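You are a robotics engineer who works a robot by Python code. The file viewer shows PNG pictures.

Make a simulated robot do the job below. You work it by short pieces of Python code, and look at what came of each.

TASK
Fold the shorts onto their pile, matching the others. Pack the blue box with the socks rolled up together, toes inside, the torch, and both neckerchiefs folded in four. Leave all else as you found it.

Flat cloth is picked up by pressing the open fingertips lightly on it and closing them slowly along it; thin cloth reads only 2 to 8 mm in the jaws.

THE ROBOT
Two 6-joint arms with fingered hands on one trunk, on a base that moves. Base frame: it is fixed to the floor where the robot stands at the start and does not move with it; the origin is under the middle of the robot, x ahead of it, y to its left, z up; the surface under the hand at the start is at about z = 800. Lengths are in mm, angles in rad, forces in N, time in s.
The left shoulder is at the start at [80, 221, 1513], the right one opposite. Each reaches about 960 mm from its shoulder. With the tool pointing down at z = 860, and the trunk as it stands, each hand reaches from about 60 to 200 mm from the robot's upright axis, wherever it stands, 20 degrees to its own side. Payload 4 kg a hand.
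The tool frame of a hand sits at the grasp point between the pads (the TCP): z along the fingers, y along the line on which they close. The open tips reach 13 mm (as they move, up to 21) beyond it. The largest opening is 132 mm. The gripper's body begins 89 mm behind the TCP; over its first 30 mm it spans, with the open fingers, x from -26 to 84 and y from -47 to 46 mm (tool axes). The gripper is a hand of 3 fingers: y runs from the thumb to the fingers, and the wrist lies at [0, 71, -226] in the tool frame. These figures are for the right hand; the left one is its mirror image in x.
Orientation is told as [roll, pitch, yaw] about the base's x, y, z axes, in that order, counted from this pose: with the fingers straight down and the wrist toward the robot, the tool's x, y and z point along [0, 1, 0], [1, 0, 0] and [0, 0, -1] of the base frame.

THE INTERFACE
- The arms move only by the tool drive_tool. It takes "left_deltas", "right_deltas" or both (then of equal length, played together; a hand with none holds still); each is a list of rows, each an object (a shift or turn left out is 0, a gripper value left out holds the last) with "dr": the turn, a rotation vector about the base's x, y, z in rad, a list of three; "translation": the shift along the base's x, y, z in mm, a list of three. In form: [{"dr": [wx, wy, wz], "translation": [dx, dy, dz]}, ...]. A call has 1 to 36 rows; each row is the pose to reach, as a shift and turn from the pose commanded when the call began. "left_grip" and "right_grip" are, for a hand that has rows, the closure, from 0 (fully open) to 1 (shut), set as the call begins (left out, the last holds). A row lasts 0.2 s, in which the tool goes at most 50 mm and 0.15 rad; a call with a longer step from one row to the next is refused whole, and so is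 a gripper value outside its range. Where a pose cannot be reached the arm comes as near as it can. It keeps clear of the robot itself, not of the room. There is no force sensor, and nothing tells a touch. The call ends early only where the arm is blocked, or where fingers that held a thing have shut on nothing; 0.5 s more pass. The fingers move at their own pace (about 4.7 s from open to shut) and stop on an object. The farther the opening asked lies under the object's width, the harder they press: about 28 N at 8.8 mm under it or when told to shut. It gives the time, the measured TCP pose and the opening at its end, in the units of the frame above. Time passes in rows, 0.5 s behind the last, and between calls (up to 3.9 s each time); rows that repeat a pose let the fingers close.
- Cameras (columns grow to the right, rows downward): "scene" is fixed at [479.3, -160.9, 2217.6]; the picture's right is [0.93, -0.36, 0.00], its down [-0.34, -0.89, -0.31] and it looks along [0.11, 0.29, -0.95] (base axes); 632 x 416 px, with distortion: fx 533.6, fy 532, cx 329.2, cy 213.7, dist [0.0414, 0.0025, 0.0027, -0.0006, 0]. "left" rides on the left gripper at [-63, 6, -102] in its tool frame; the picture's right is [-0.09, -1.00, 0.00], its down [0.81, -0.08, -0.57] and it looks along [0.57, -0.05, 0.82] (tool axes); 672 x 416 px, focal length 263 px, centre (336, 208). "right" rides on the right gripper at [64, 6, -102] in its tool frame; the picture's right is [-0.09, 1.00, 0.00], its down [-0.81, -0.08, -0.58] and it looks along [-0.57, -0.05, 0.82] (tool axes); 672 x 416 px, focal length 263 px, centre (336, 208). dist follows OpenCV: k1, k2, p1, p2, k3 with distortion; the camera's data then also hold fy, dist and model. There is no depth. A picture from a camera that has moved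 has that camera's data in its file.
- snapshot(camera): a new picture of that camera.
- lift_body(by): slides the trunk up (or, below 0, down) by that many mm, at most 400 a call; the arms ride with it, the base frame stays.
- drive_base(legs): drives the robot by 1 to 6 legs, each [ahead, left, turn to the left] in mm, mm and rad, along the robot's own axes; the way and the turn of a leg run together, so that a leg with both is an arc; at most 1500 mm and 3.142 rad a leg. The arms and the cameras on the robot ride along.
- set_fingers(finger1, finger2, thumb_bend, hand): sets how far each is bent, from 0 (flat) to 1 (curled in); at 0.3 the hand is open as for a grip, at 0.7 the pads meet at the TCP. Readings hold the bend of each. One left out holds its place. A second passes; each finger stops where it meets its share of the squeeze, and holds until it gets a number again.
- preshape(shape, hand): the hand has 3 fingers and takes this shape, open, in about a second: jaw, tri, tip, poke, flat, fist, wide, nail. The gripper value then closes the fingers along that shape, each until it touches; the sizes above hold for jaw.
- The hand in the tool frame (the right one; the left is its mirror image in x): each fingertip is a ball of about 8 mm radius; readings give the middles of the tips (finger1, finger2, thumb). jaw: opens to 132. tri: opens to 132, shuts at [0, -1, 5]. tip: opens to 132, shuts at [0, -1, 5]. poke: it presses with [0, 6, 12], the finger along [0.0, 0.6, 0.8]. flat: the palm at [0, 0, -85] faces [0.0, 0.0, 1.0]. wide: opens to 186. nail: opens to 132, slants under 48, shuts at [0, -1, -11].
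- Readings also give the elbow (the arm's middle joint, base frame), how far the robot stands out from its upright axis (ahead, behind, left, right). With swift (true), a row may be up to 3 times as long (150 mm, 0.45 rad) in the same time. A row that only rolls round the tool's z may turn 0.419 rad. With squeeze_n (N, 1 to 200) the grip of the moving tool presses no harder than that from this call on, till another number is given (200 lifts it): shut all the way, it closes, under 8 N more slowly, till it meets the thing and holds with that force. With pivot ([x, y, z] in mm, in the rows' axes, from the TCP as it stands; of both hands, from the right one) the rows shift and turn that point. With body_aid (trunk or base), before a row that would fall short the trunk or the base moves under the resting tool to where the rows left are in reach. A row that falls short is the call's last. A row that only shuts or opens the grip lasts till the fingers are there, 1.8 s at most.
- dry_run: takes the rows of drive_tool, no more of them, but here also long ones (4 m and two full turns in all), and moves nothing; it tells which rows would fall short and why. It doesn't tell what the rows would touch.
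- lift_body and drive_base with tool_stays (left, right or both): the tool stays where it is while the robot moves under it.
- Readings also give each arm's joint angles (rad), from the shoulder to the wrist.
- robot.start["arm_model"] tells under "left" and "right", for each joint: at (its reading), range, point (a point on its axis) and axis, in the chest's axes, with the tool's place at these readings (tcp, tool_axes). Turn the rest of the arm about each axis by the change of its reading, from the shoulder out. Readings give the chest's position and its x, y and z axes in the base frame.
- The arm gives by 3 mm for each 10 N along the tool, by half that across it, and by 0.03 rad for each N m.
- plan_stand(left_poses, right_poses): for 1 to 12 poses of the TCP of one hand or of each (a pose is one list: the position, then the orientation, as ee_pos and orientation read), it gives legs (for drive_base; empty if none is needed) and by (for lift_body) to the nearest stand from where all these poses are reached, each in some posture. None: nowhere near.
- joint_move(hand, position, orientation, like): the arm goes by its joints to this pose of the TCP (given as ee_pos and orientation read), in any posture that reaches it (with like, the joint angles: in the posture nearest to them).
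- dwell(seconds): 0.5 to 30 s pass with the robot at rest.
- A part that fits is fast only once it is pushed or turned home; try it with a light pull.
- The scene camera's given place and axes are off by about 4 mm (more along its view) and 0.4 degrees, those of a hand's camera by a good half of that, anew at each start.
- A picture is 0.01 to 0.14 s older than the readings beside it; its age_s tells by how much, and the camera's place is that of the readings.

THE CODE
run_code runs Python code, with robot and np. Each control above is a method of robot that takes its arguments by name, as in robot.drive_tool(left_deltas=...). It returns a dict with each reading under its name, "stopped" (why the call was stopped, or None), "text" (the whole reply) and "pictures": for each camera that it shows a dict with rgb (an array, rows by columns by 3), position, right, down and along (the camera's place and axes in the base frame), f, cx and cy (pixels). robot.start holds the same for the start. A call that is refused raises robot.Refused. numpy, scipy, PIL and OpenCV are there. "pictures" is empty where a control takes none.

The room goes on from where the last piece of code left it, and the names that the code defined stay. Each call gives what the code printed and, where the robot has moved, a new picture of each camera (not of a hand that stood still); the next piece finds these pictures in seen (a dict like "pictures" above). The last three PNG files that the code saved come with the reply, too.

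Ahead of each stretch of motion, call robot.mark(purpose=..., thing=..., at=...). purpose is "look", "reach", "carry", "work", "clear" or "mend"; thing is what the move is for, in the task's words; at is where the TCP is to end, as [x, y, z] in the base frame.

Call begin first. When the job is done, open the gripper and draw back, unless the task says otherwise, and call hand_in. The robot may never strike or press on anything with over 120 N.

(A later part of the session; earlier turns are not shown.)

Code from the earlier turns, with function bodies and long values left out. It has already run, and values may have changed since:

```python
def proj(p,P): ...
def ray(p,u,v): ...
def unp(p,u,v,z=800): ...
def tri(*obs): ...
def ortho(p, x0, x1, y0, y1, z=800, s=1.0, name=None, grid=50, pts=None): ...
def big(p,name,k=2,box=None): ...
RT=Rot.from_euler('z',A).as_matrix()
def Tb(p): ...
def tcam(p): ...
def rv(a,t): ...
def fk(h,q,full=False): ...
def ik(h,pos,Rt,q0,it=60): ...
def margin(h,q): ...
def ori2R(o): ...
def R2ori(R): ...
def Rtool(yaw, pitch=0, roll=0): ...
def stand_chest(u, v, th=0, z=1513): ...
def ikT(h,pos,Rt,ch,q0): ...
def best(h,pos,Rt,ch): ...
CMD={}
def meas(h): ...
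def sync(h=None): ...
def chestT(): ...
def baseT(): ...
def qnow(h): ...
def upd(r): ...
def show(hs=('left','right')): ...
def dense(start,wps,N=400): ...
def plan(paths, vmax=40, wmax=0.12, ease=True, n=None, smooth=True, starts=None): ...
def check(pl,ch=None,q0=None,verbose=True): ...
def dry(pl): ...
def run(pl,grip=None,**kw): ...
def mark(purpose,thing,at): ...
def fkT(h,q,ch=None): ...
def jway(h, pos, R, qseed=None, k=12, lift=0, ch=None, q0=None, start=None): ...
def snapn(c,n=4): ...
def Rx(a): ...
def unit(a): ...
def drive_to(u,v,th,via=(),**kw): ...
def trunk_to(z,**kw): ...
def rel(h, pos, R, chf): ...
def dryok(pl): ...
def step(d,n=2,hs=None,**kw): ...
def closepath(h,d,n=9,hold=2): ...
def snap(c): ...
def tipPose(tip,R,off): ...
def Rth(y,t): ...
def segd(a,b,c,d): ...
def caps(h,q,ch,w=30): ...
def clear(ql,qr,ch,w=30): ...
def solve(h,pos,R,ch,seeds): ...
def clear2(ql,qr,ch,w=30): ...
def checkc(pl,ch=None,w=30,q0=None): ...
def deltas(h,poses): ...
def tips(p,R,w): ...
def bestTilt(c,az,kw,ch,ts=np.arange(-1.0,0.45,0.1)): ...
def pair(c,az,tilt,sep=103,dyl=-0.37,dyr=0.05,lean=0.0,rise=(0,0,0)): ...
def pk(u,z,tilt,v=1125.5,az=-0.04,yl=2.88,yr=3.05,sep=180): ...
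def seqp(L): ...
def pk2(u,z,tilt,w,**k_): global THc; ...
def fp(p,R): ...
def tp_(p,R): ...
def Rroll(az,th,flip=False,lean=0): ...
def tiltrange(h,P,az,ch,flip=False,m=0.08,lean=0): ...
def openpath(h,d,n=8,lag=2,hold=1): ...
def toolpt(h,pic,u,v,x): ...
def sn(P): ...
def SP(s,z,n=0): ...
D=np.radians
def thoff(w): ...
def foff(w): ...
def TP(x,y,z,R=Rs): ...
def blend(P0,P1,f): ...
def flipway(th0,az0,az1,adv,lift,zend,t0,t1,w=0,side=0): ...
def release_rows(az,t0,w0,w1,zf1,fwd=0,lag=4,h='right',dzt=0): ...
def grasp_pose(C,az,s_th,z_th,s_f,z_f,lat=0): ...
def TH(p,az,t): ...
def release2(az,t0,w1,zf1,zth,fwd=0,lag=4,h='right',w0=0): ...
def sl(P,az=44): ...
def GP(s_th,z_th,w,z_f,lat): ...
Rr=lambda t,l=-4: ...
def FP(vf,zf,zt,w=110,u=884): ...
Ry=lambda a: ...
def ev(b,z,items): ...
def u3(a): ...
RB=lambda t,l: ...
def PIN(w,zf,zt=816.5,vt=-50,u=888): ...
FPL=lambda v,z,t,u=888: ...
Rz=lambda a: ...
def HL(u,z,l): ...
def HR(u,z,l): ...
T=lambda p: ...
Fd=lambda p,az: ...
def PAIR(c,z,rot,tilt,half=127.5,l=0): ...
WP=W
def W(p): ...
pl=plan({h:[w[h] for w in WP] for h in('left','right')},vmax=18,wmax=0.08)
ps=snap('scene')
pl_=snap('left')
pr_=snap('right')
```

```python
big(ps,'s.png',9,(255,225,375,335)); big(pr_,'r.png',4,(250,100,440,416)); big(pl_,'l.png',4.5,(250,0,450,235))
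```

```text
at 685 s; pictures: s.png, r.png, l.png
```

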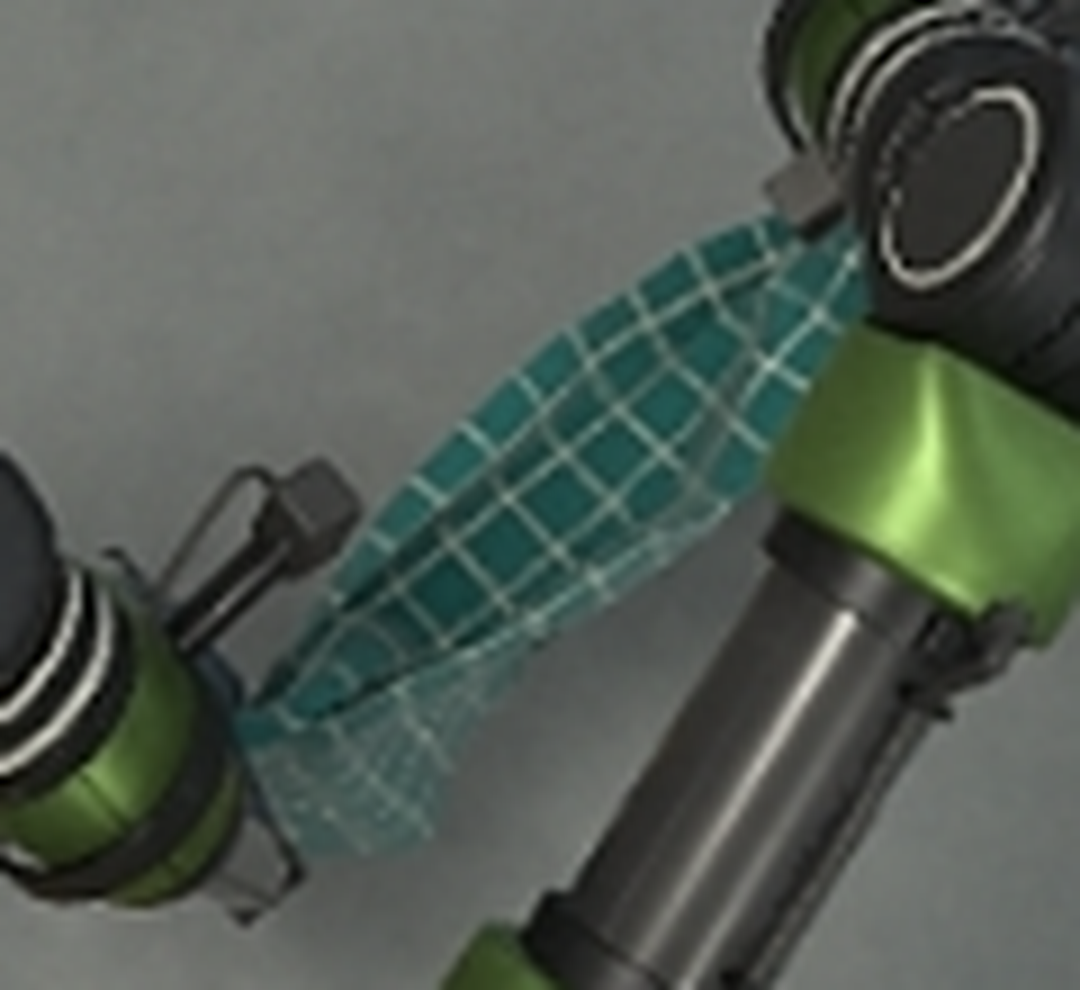

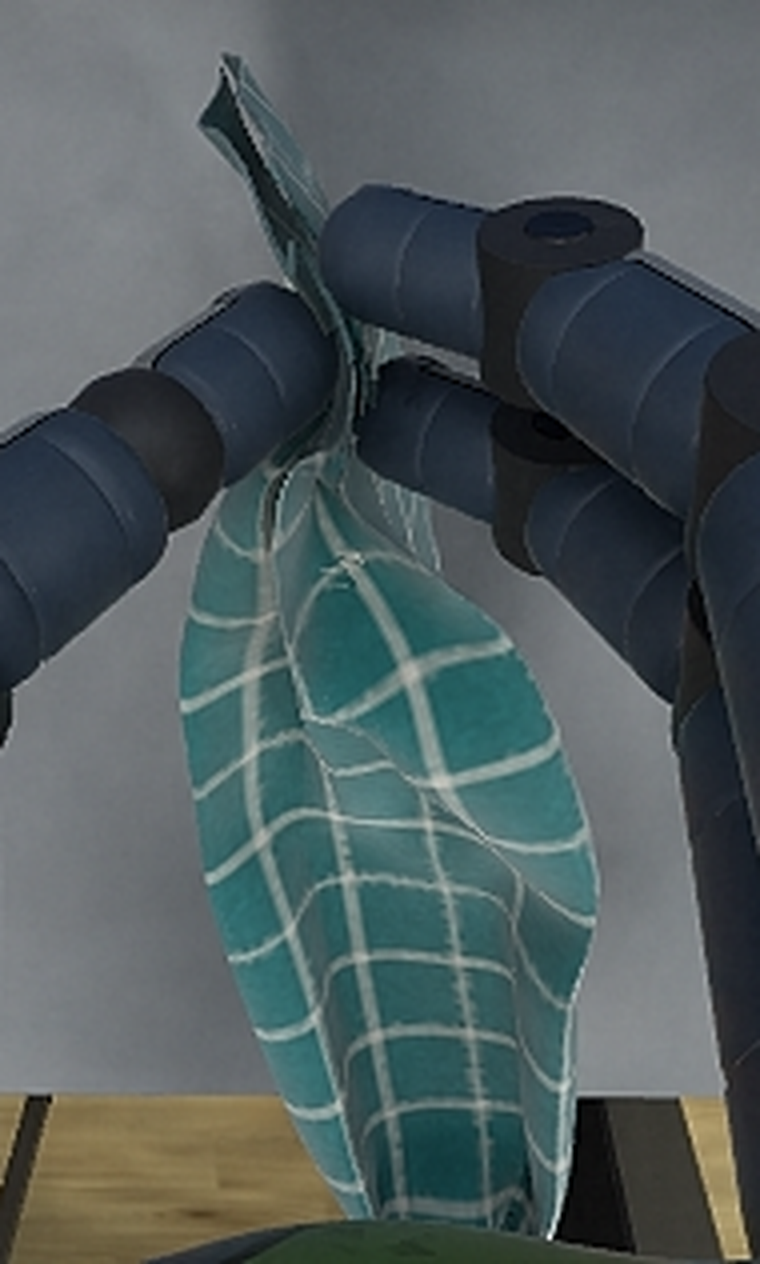

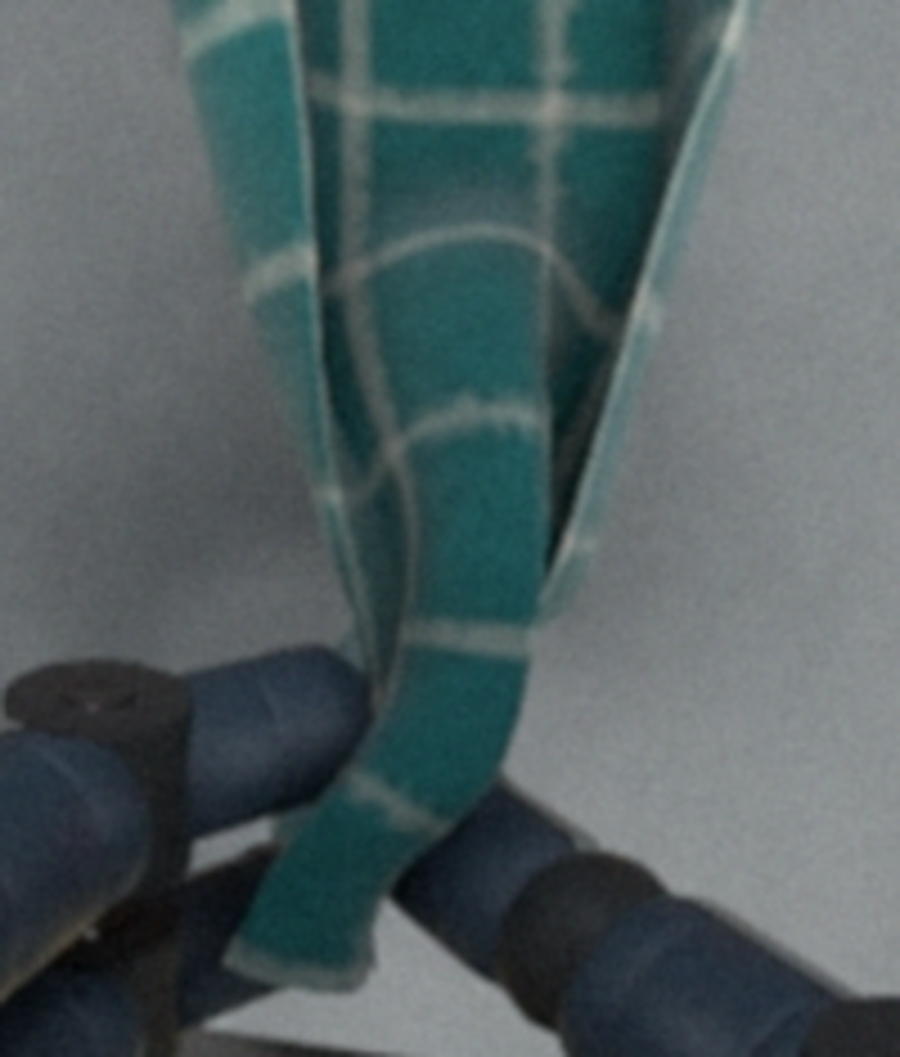

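```python
def PAIR2(c,z,tl,tr,l,half=127.5):
    return {'left':PAIR(c,z,0,tl,half,l)['left'],'right':PAIR(c,z,0,tr,half,l)['right']}
WP=[PAIR2((560,-38),922,10,12,9),PAIR2((560,-100),888,13,18,6),PAIR2((560,-175),828,12,20,2)]
pl=plan({h:[w[h] for w in WP] for h in('left','right')},vmax=18,wmax=0.08)
check(pl); checkc(pl); print(dryok(pl))
```

```text
left rows 14 min margin 0.22 at 0 max dq 0.08 err 0.0000 q end [-0.64, 0.14, 1.71, 0.34, -1.5, 2.32] low elbow [ 98.2  88.6 993.8]
right rows 14 min margin 0.52 at 13 max dq 0.09 err 0.0001 q end [-0.07, 0.78, 0.55, 1.06, -1.45, 1.33] low elbow [ 338.1 -290.2 1104.8]
clear (56, 'wrist', 'fore', 11)
True
at 685 s; pictures: scene
```

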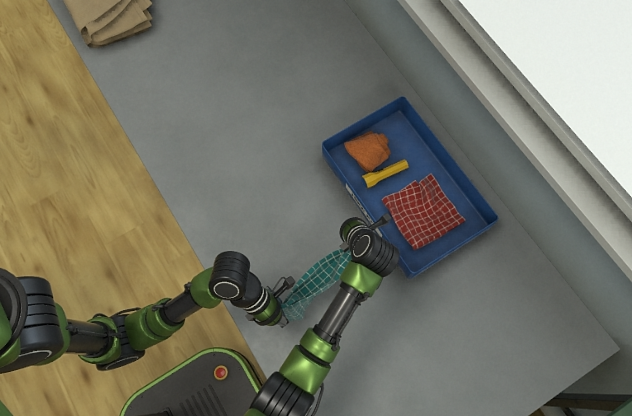

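```python
show()
pl=plan({h:[w[h] for w in WP] for h in('left','right')},vmax=18,wmax=0.08)
mark('work','teal neckerchief: fold in half',WP[-1]['right'][0])
r=run(pl); show()
ps=snap('scene'); pl_=snap('left'); pr_=snap('right')
ortho(ps,330,800,-330,100,z=810,s=2,name='o.png',grid=50)
big(pl_,'l.png',1.5); big(pr_,'r.png',1.5)
```

```text
left pos [433.3 -30.1 948.1] err [0.3 1.  0.1] ori [-0.17, 0.01, 1.66] w 0.0 q [-0.18, -0.06, 2.28, 0.65, -1.79, 2.06]
right pos [688.   -8.5 947.8] err [ 1.   0.4 -0.2] ori [0.17, -0.0, -1.48] w 0.0 q [-0.44, 0.78, 1.02, 0.6, -1.41, 1.88]
t 684.5 base [1.647, -128.284, 0.002] chest z 1370.0
left pos [ 433.5 -186.   827.8] err [ 0.5  0.1 -0.2] ori [-0.04, -0.21, 1.65] w 0.0 q [-0.64, 0.13, 1.73, 0.34, -1.5, 2.32]
right pos [ 687.3 -164.1  827.3] err [ 0.3 -0.2 -0.7] ori [0.04, 0.35, -1.49] w 0.0 q [-0.07, 0.74, 0.65, 1.06, -1.46, 1.38]
t 688.9 base [1.647, -128.284, 0.002] chest z 1370.0
at 689 s; pictures: scene, right, left, o.png, l.png, r.png
```

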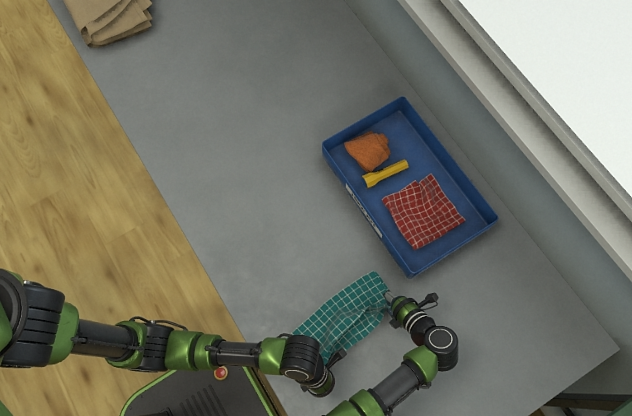

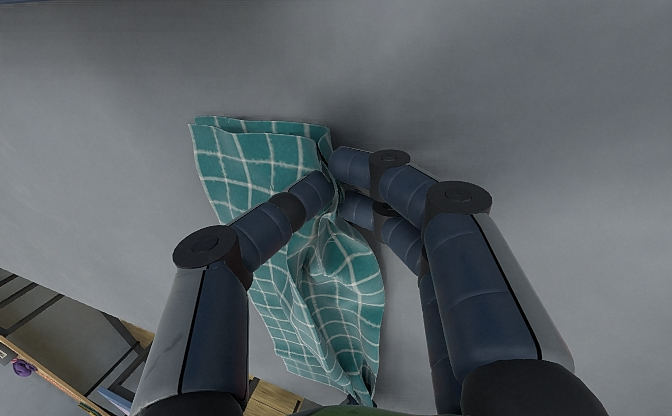

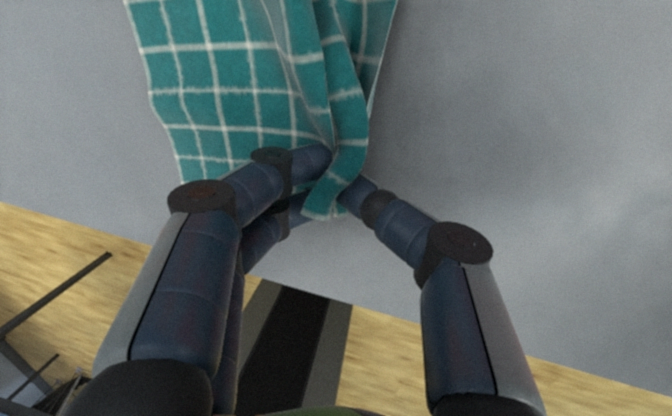

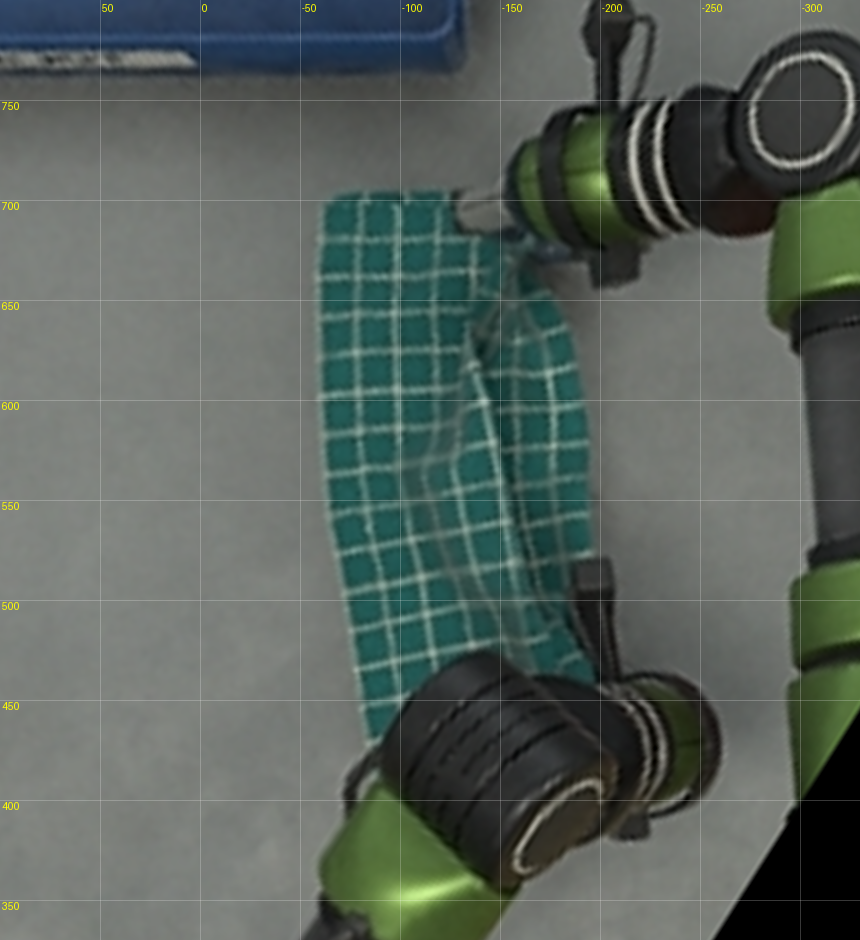

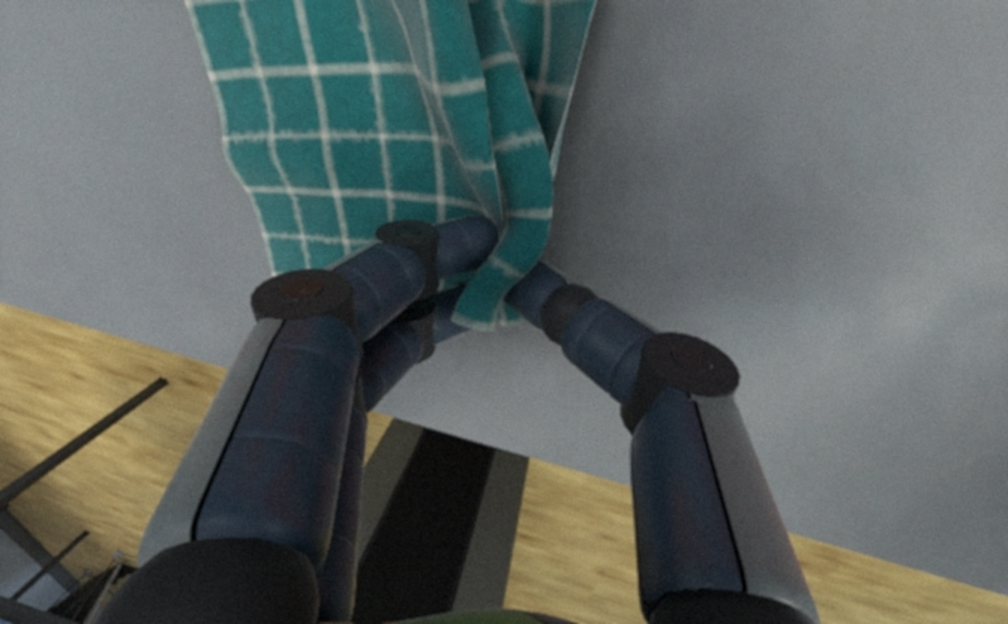

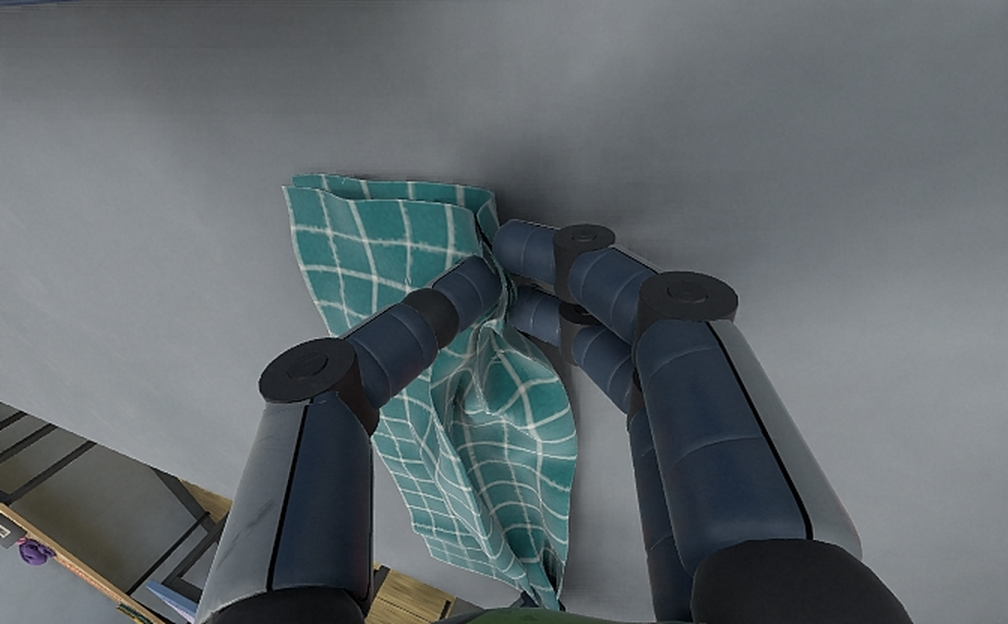

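```python
def relpath(h,az,t0,l0,w1,ztr,t1=0,lag=4,trail='f'):
    p,R=CMD[h]; off=foff if trail=='f' else thoff
    f0=p+R@off(0); n=int(np.ceil(w1/5.6)); rows=[]
    for i in range(lag+n):
        f=np.clip((i+1-lag)/n,0,1); g=min(1,(i+1)/(lag+3))
        ft=f0.copy(); ft[2]=f0[2]+(ztr-f0[2])*g
        rows.append(tipPose(ft,Rroll(az,t0+(t1-t0)*g,lean=l0*(1-g)),off(w1*f)))
    return rows
pl={'left':relpath('left',D(-85),D(12),D(2),60,816,D(0),trail='f'),'right':relpath('right',D(95),D(-20),D(-2),60,816,D(0),trail='t')}
check(pl); checkc(pl)
for h in pl: print(h,pl[h][-1][0],tips(*pl[h][-1],60))
if dryok(pl):
    mark('clear','teal neckerchief',pl['right'][-1][0])
    r=run(pl,grip={'left':1-60/132,'right':1-60/132}); show()
    ps=snap('scene'); pl_=snap('left'); pr_=snap('right')
    ortho(ps,330,800,-330,100,z=810,s=2,name='o.png',grid=50)
    big(pl_,'l.png',1.5); big(pr_,'r.png',1.5)
```

```text
left rows 15 min margin 0.52 at 0 max dq 0.03 err 0.0000 q end [-0.59, 0.12, 1.69, 0.54, -1.36, 2.26] low elbow [137.2  55.5 999.9]
right rows 15 min margin 0.55 at 0 max dq 0.06 err 0.0001 q end [-0.14, 0.78, 0.65, 0.7, -1.43, 1.52] low elbow [ 364.3 -316.4 1127.9]
clear (56, 'wrist', 'fore', 14)
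left [ 435.7 -215.   821.3] [[ 420.5 -178.7  816. ]
 [ 444.4 -176.6  816. ]
 [ 439.1 -253.6  817. ]]
right [ 689.7 -192.8  820.3] [[ 704.9 -229.1  815. ]
 [ 681.  -231.2  815. ]
 [ 686.3 -154.3  816. ]]
left pos [ 435.9 -213.7  820.7] err [ 0.2  1.4 -0.6] ori [0.0, 0.01, 1.66] w 59.9 q [-0.59, 0.1, 1.71, 0.54, -1.36, 2.26]
right pos [ 689.4 -192.2  820. ] err [-0.3  0.6 -0.3] ori [-0.0, -0.0, -1.49] w 60.6 q [-0.14, 0.75, 0.72, 0.7, -1.45, 1.55]
t 692.3 base [1.647, -128.284, 0.002] chest z 1370.0
at 692 s; pictures: scene, right, left, o.png, l.png, r.png
```

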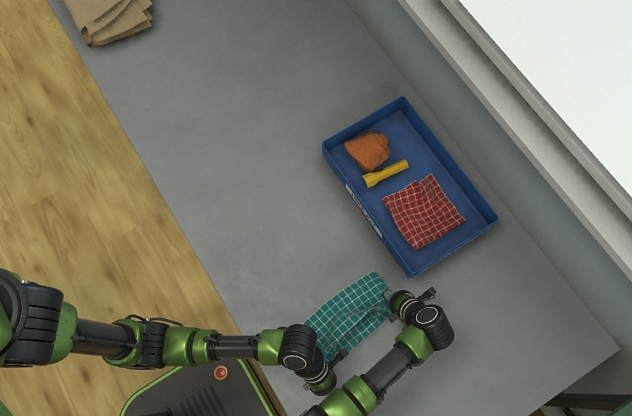

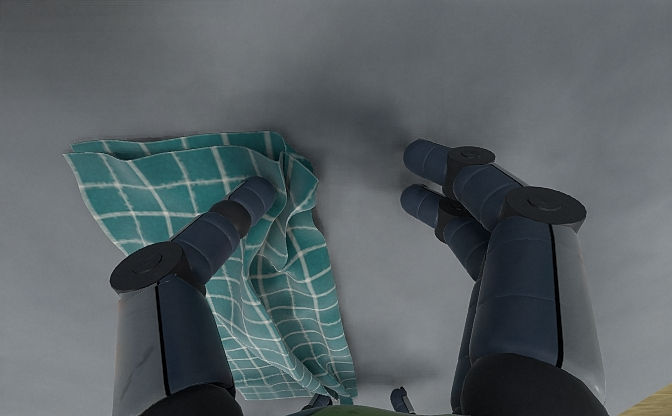

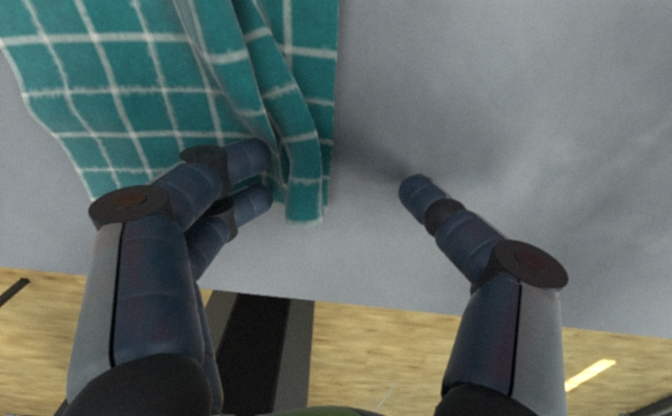

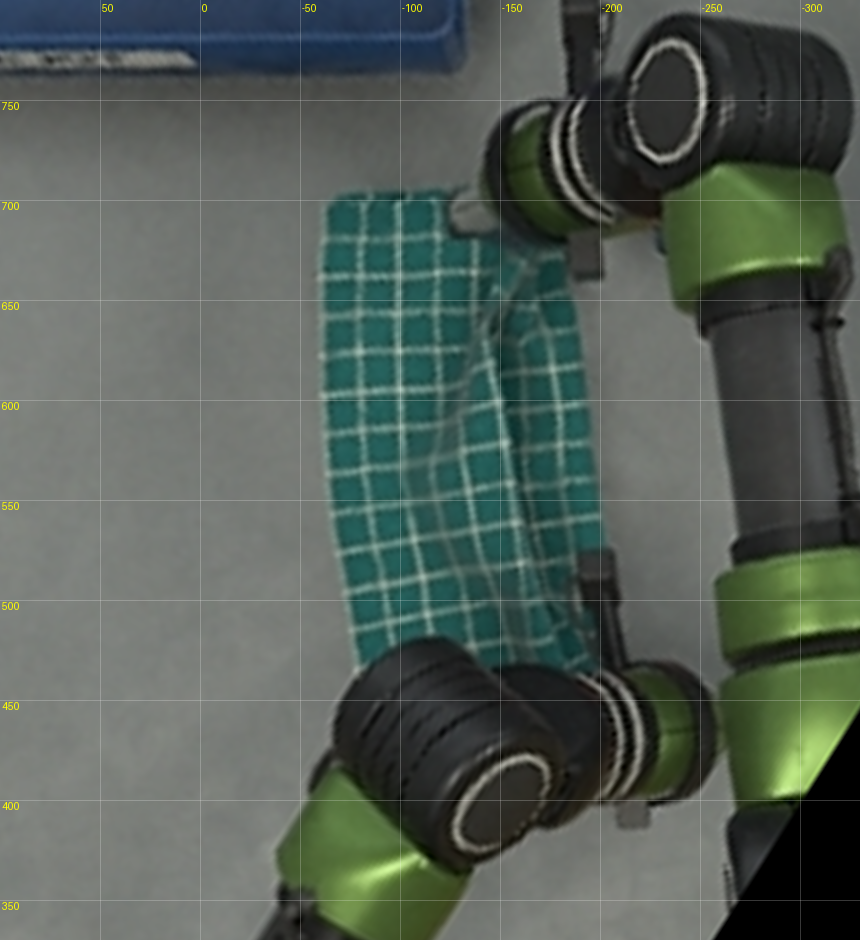

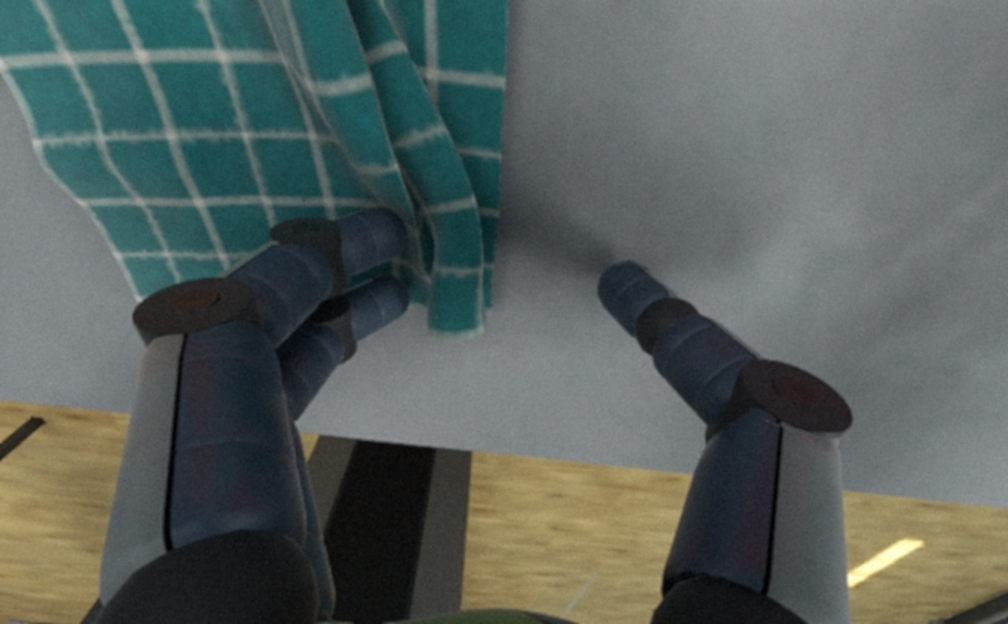

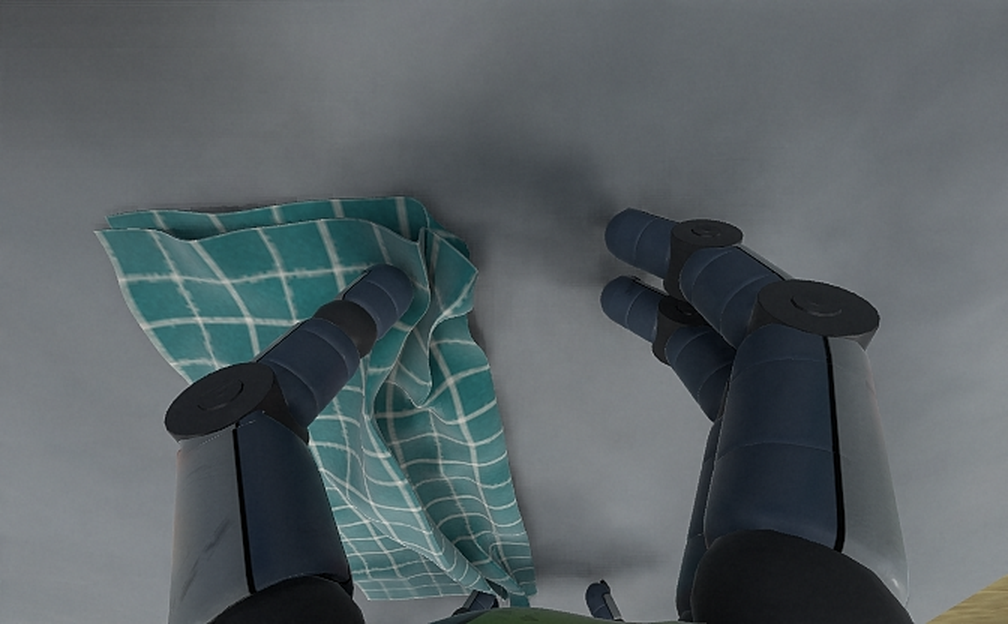

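```python
big(pr_,'r.png',3.4,(50,110,370,416)); big(pl_,'l.png',3,(0,0,370,250))
ortho(pr_,380,740,-260,-20,z=806,s=3,name='o.png',grid=20)
```

```text
at 692 s; pictures: r.png, l.png, o.png
```

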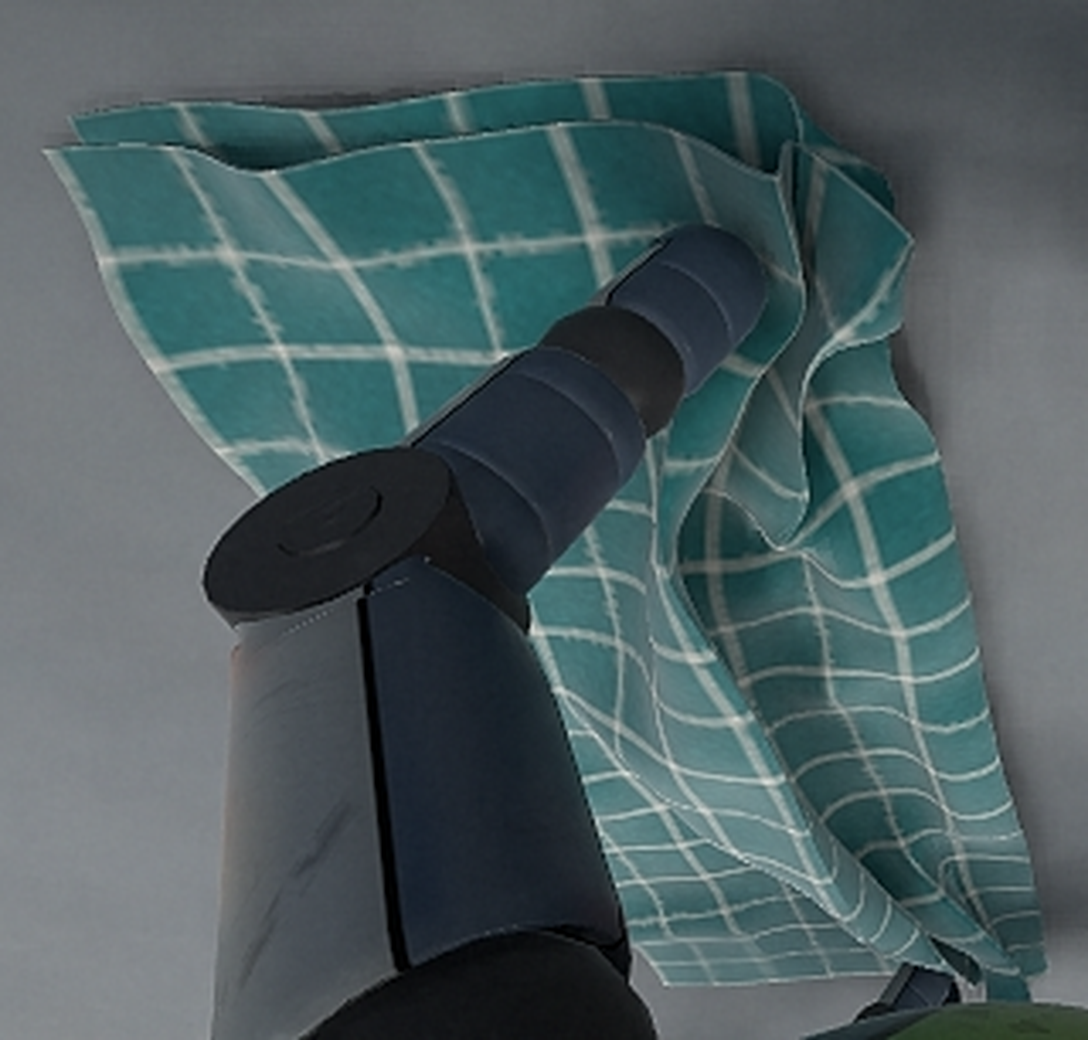

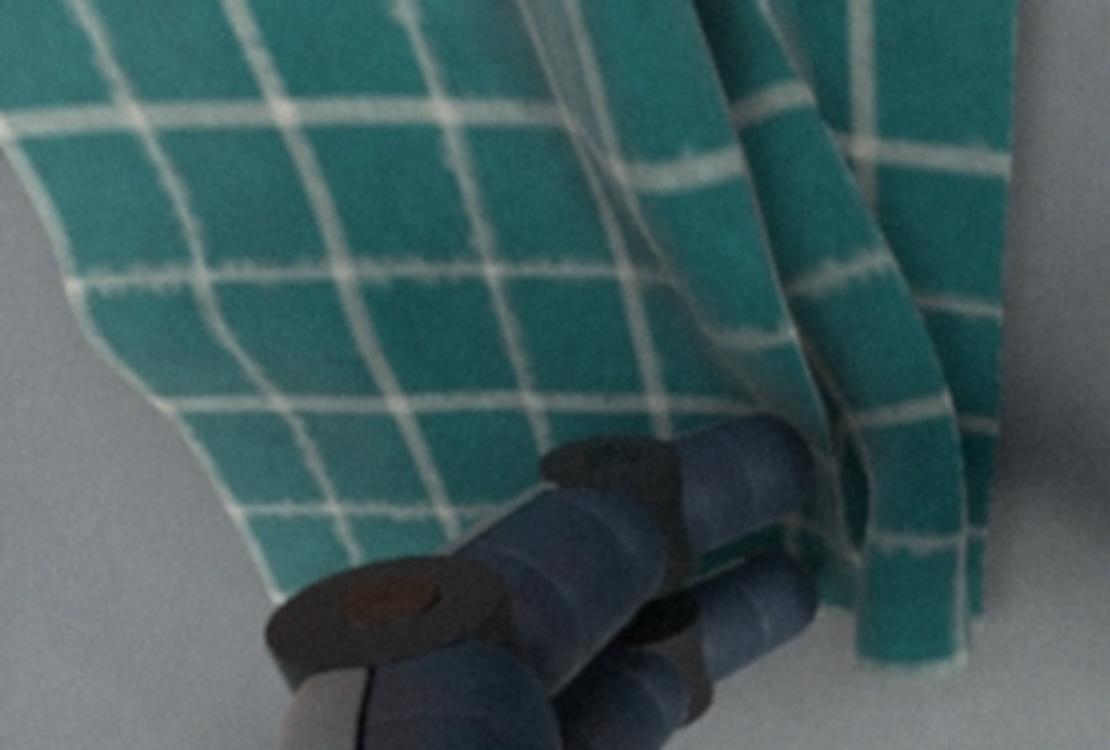

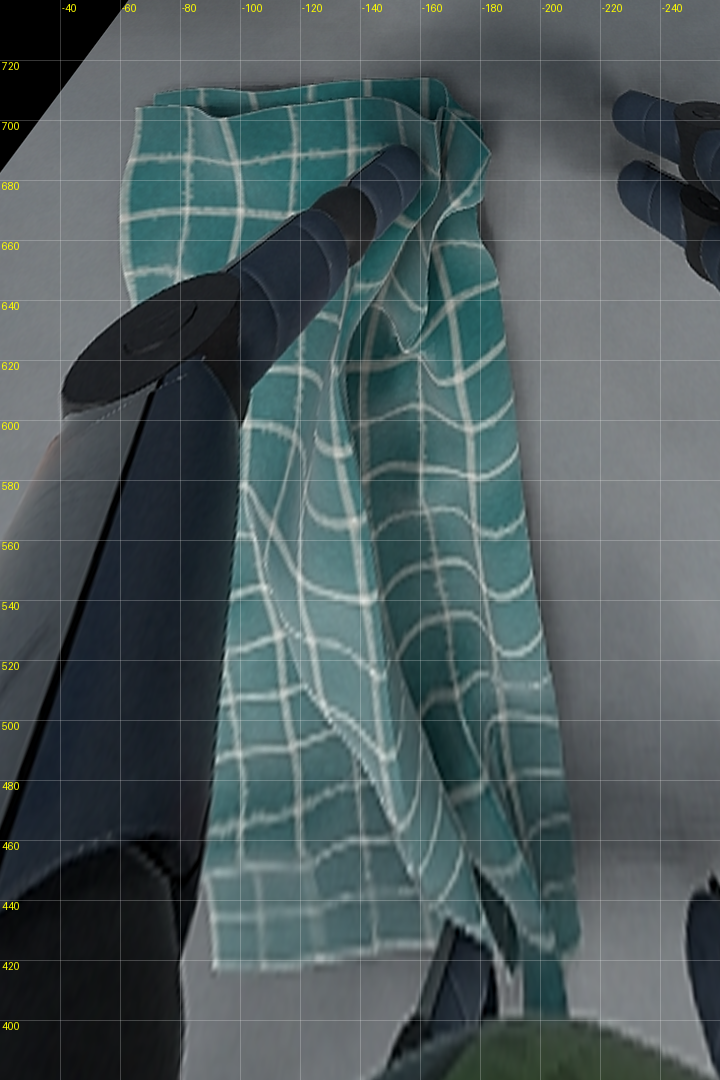

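```python
pL,RL=CMD['left']; pR,RR=CMD['right']
RS=Rroll(D(96),0)
paths={'left':[(pL+[0,0,45],RL),((410,-110,925),Rroll(D(-90),0)),((370,40,960),Rroll(D(-100),0)),((350,110,960),Rroll(D(-105),0))],
       'right':[(pR+[-3,0,35],RR),((660,-178,868),RR),((595,-142,868),RS),((571,-135,848),RS)]}
pl=plan(paths,vmax=38,wmax=0.1)
check(pl); checkc(pl)
if dryok(pl):
    mark('mend','teal neckerchief: smooth the ridge',(571,-135,848))
    r=run(pl,grip={'right':1-65/132}); show()
    ps=snap('scene'); pr_=snap('right')
    ortho(ps,330,800,-330,100,z=810,s=2,name='o.png',grid=50)
    big(pr_,'r.png',1.5); ortho(pr_,380,740,-260,-20,z=806,s=3,name='o2.png',grid=20)
```

```text
left rows 13 min margin -0.41 at 12 max dq 0.11 err 0.0000 q end [0.29, -0.06, 2.33, 0.98, -2.42, 1.73] low elbow [ 94.   95.4 993.8]
right rows 13 min margin 0.36 at 9 max dq 0.11 err 0.0002 q end [-0.28, 0.39, 1.39, 0.69, -1.62, 1.84] low elbow [ 249.5 -300.5 1038.5]
clear (39, 'hand', 'fore', 2)
left hand would fall short: row 9, 10, 11, 12, 13 (row 9: joint 5 at its end (1 is at the shoulder); short by 36.0 mm and 0.035 rad; the last pose is in reach with the trunk moved by 200.0 mm; with body_aid the robot looks for a place from which the rows are in reach)
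left fingertips at the last pose, as now bent (base frame): [[336.0, 215.0, 954.0], [312.0, 217.0, 954.0], [319.0, 139.0, 955.0]]
right fingertips at the last pose, as now bent (base frame): [[610.0, -51.0, 843.0], [587.0, -58.0, 843.0], [575.0, 20.0, 844.0]]
at 692 s; pictures: scene
```

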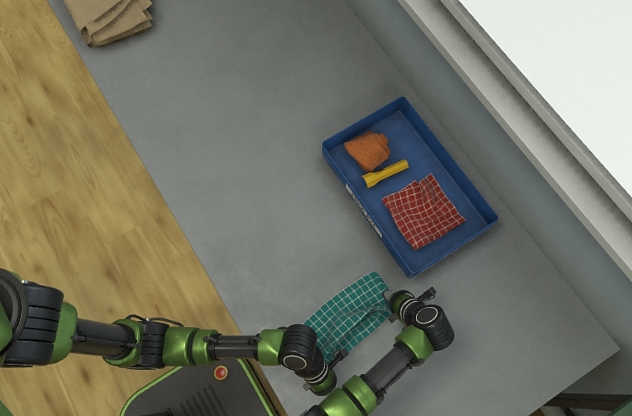

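```python
paths={'left':[(pL+[0,0,45],RL),((430,-100,905),Rroll(D(-88),0,lean=D(8))),((440,60,935),Rroll(D(-90),0,lean=D(20))),((440,160,945),Rroll(D(-90),0,lean=D(28)))],
       'right':[(pR+[0,0,32],RR),((675,-186,866),RR),((600,-145,868),RS),((571,-135,850),RS)]}
pl=plan(paths,vmax=40,wmax=0.1)
check(pl); checkc(pl)
if dryok(pl):
    mark('mend','teal neckerchief: smooth the ridge',(571,-135,850))
    r=run(pl,grip={'right':1-65/132}); show()
    ps=snap('scene'); pr_=snap('right')
    ortho(ps,330,800,-330,100,z=810,s=2,name='o.png',grid=50)
    big(pr_,'r.png',1.5); ortho(pr_,380,740,-260,-20,z=806,s=3,name='o2.png',grid=20)
```

```text
left rows 13 min margin 0.07 at 12 max dq 0.14 err 0.0000 q end [0.5, -0.15, 2.28, 0.91, -1.93, 1.32] low elbow [ 75.7  92.1 993.5]
right rows 13 min margin 0.35 at 9 max dq 0.10 err 0.0001 q end [-0.28, 0.39, 1.39, 0.69, -1.63, 1.85] low elbow [ 249.7 -300.4 1038.6]
clear (42, 'hand', 'fore', 1)
left pos [440.3 160.8 944.4] err [ 0.3  0.8 -0.6] ori [-0.49, 0.0, 1.57] w 59.9 q [0.51, -0.16, 2.29, 0.91, -1.94, 1.32]
right pos [ 571.6 -134.7  849.5] err [ 0.6  0.3 -0.5] ori [-0.0, -0.0, -1.47] w 64.1 q [-0.29, 0.38, 1.41, 0.68, -1.63, 1.85]
t 696.0 base [1.647, -128.284, 0.002] chest z 1370.0
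at 696 s; pictures: scene, right, left, o.png, r.png, o2.png
```

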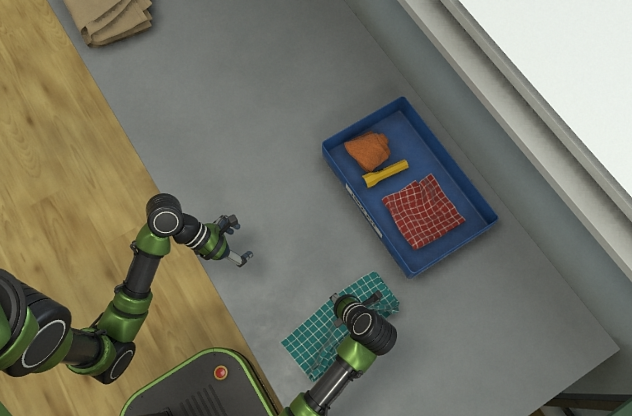

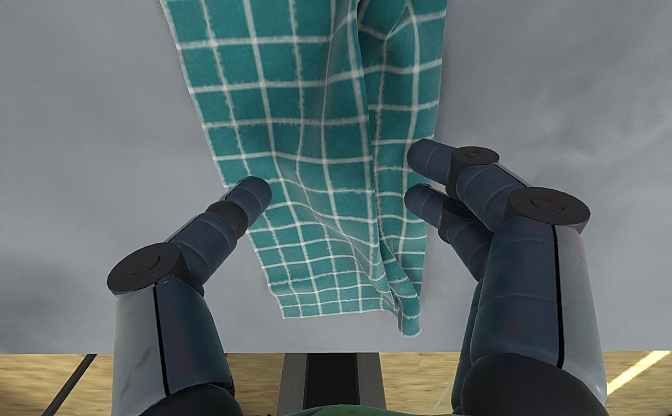

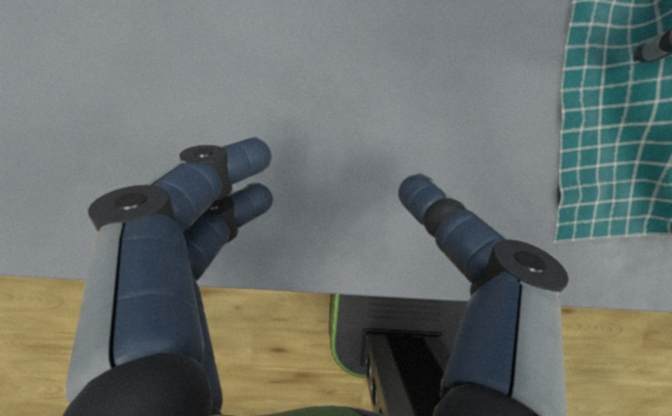

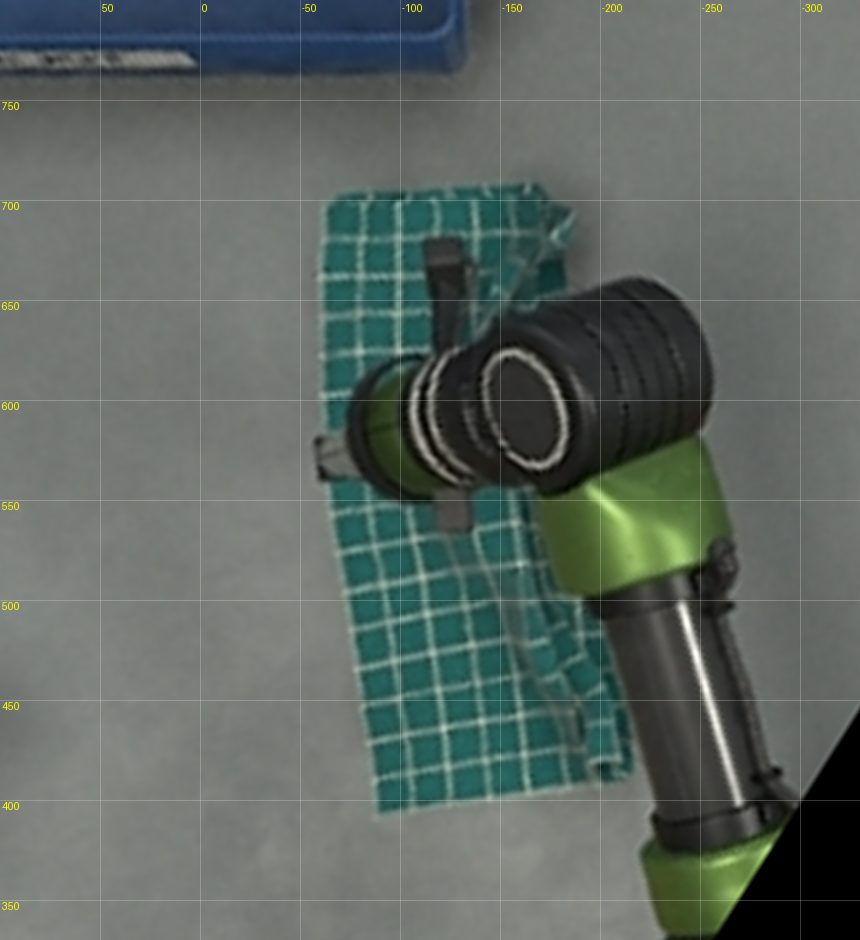

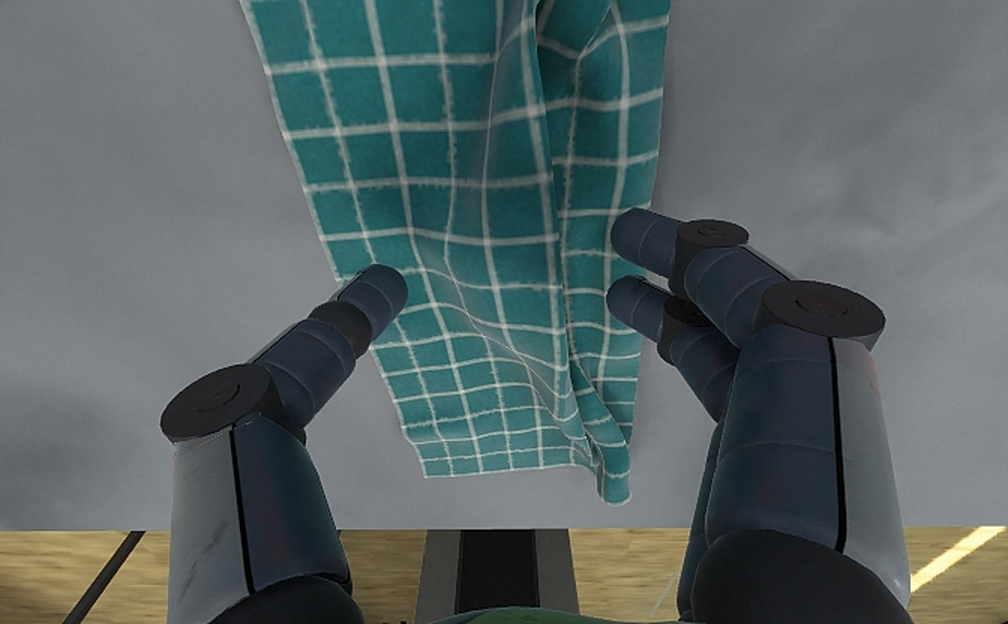

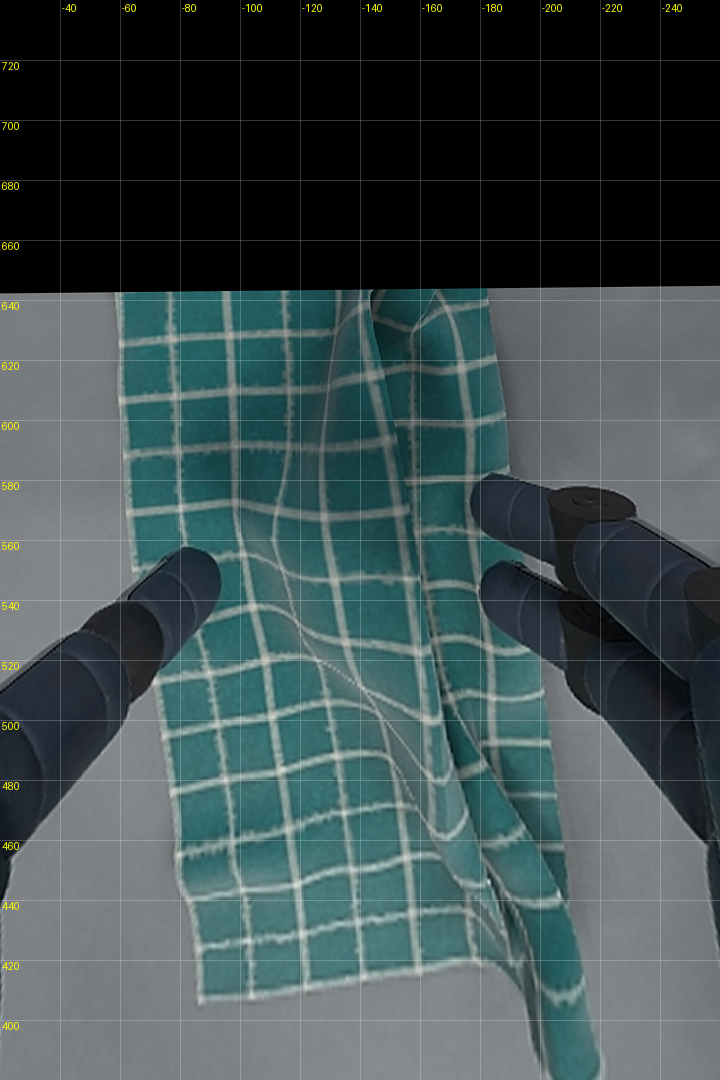

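```python
p1=np.array([571.5,-138,813.6])
pl=plan({'right':[((571.5,-138,828),RS),(p1,RS)]},vmax=10,wmax=0.1)
check(pl)
mark('mend','teal neckerchief: smooth the ridge',p1+u3(96)*16)
r=run(pl)
d=u3(96); w0,w1=64.5,96
n=6
pl={'right':[(p1+d*min((i+1)*2.8,(w1-w0)/2),RS) for i in range(n)]}
r=run(pl,grip={'right':1-w1/132}); show(['right'])
ps=snap('scene'); pr_=snap('right')
ortho(ps,330,800,-330,100,z=810,s=2,name='o.png',grid=50)
big(pr_,'r.png',1.5)
```

```text
right rows 6 min margin 0.39 at 0 max dq 0.03 err 0.0001 q end [-0.28, 0.39, 1.3, 0.69, -1.55, 1.77] low elbow [ 247.6 -301.4 1037.9]
right pos [ 570.3 -122.8  814.1] err [ 0.4 -0.5  0.5] ori [0.0, -0.01, -1.47] w 44.5 q [-0.31, 0.38, 1.31, 0.67, -1.53, 1.81]
t 699.2 base [1.647, -128.284, 0.002] chest z 1370.0
at 699 s; pictures: scene, right, o.png, r.png
```

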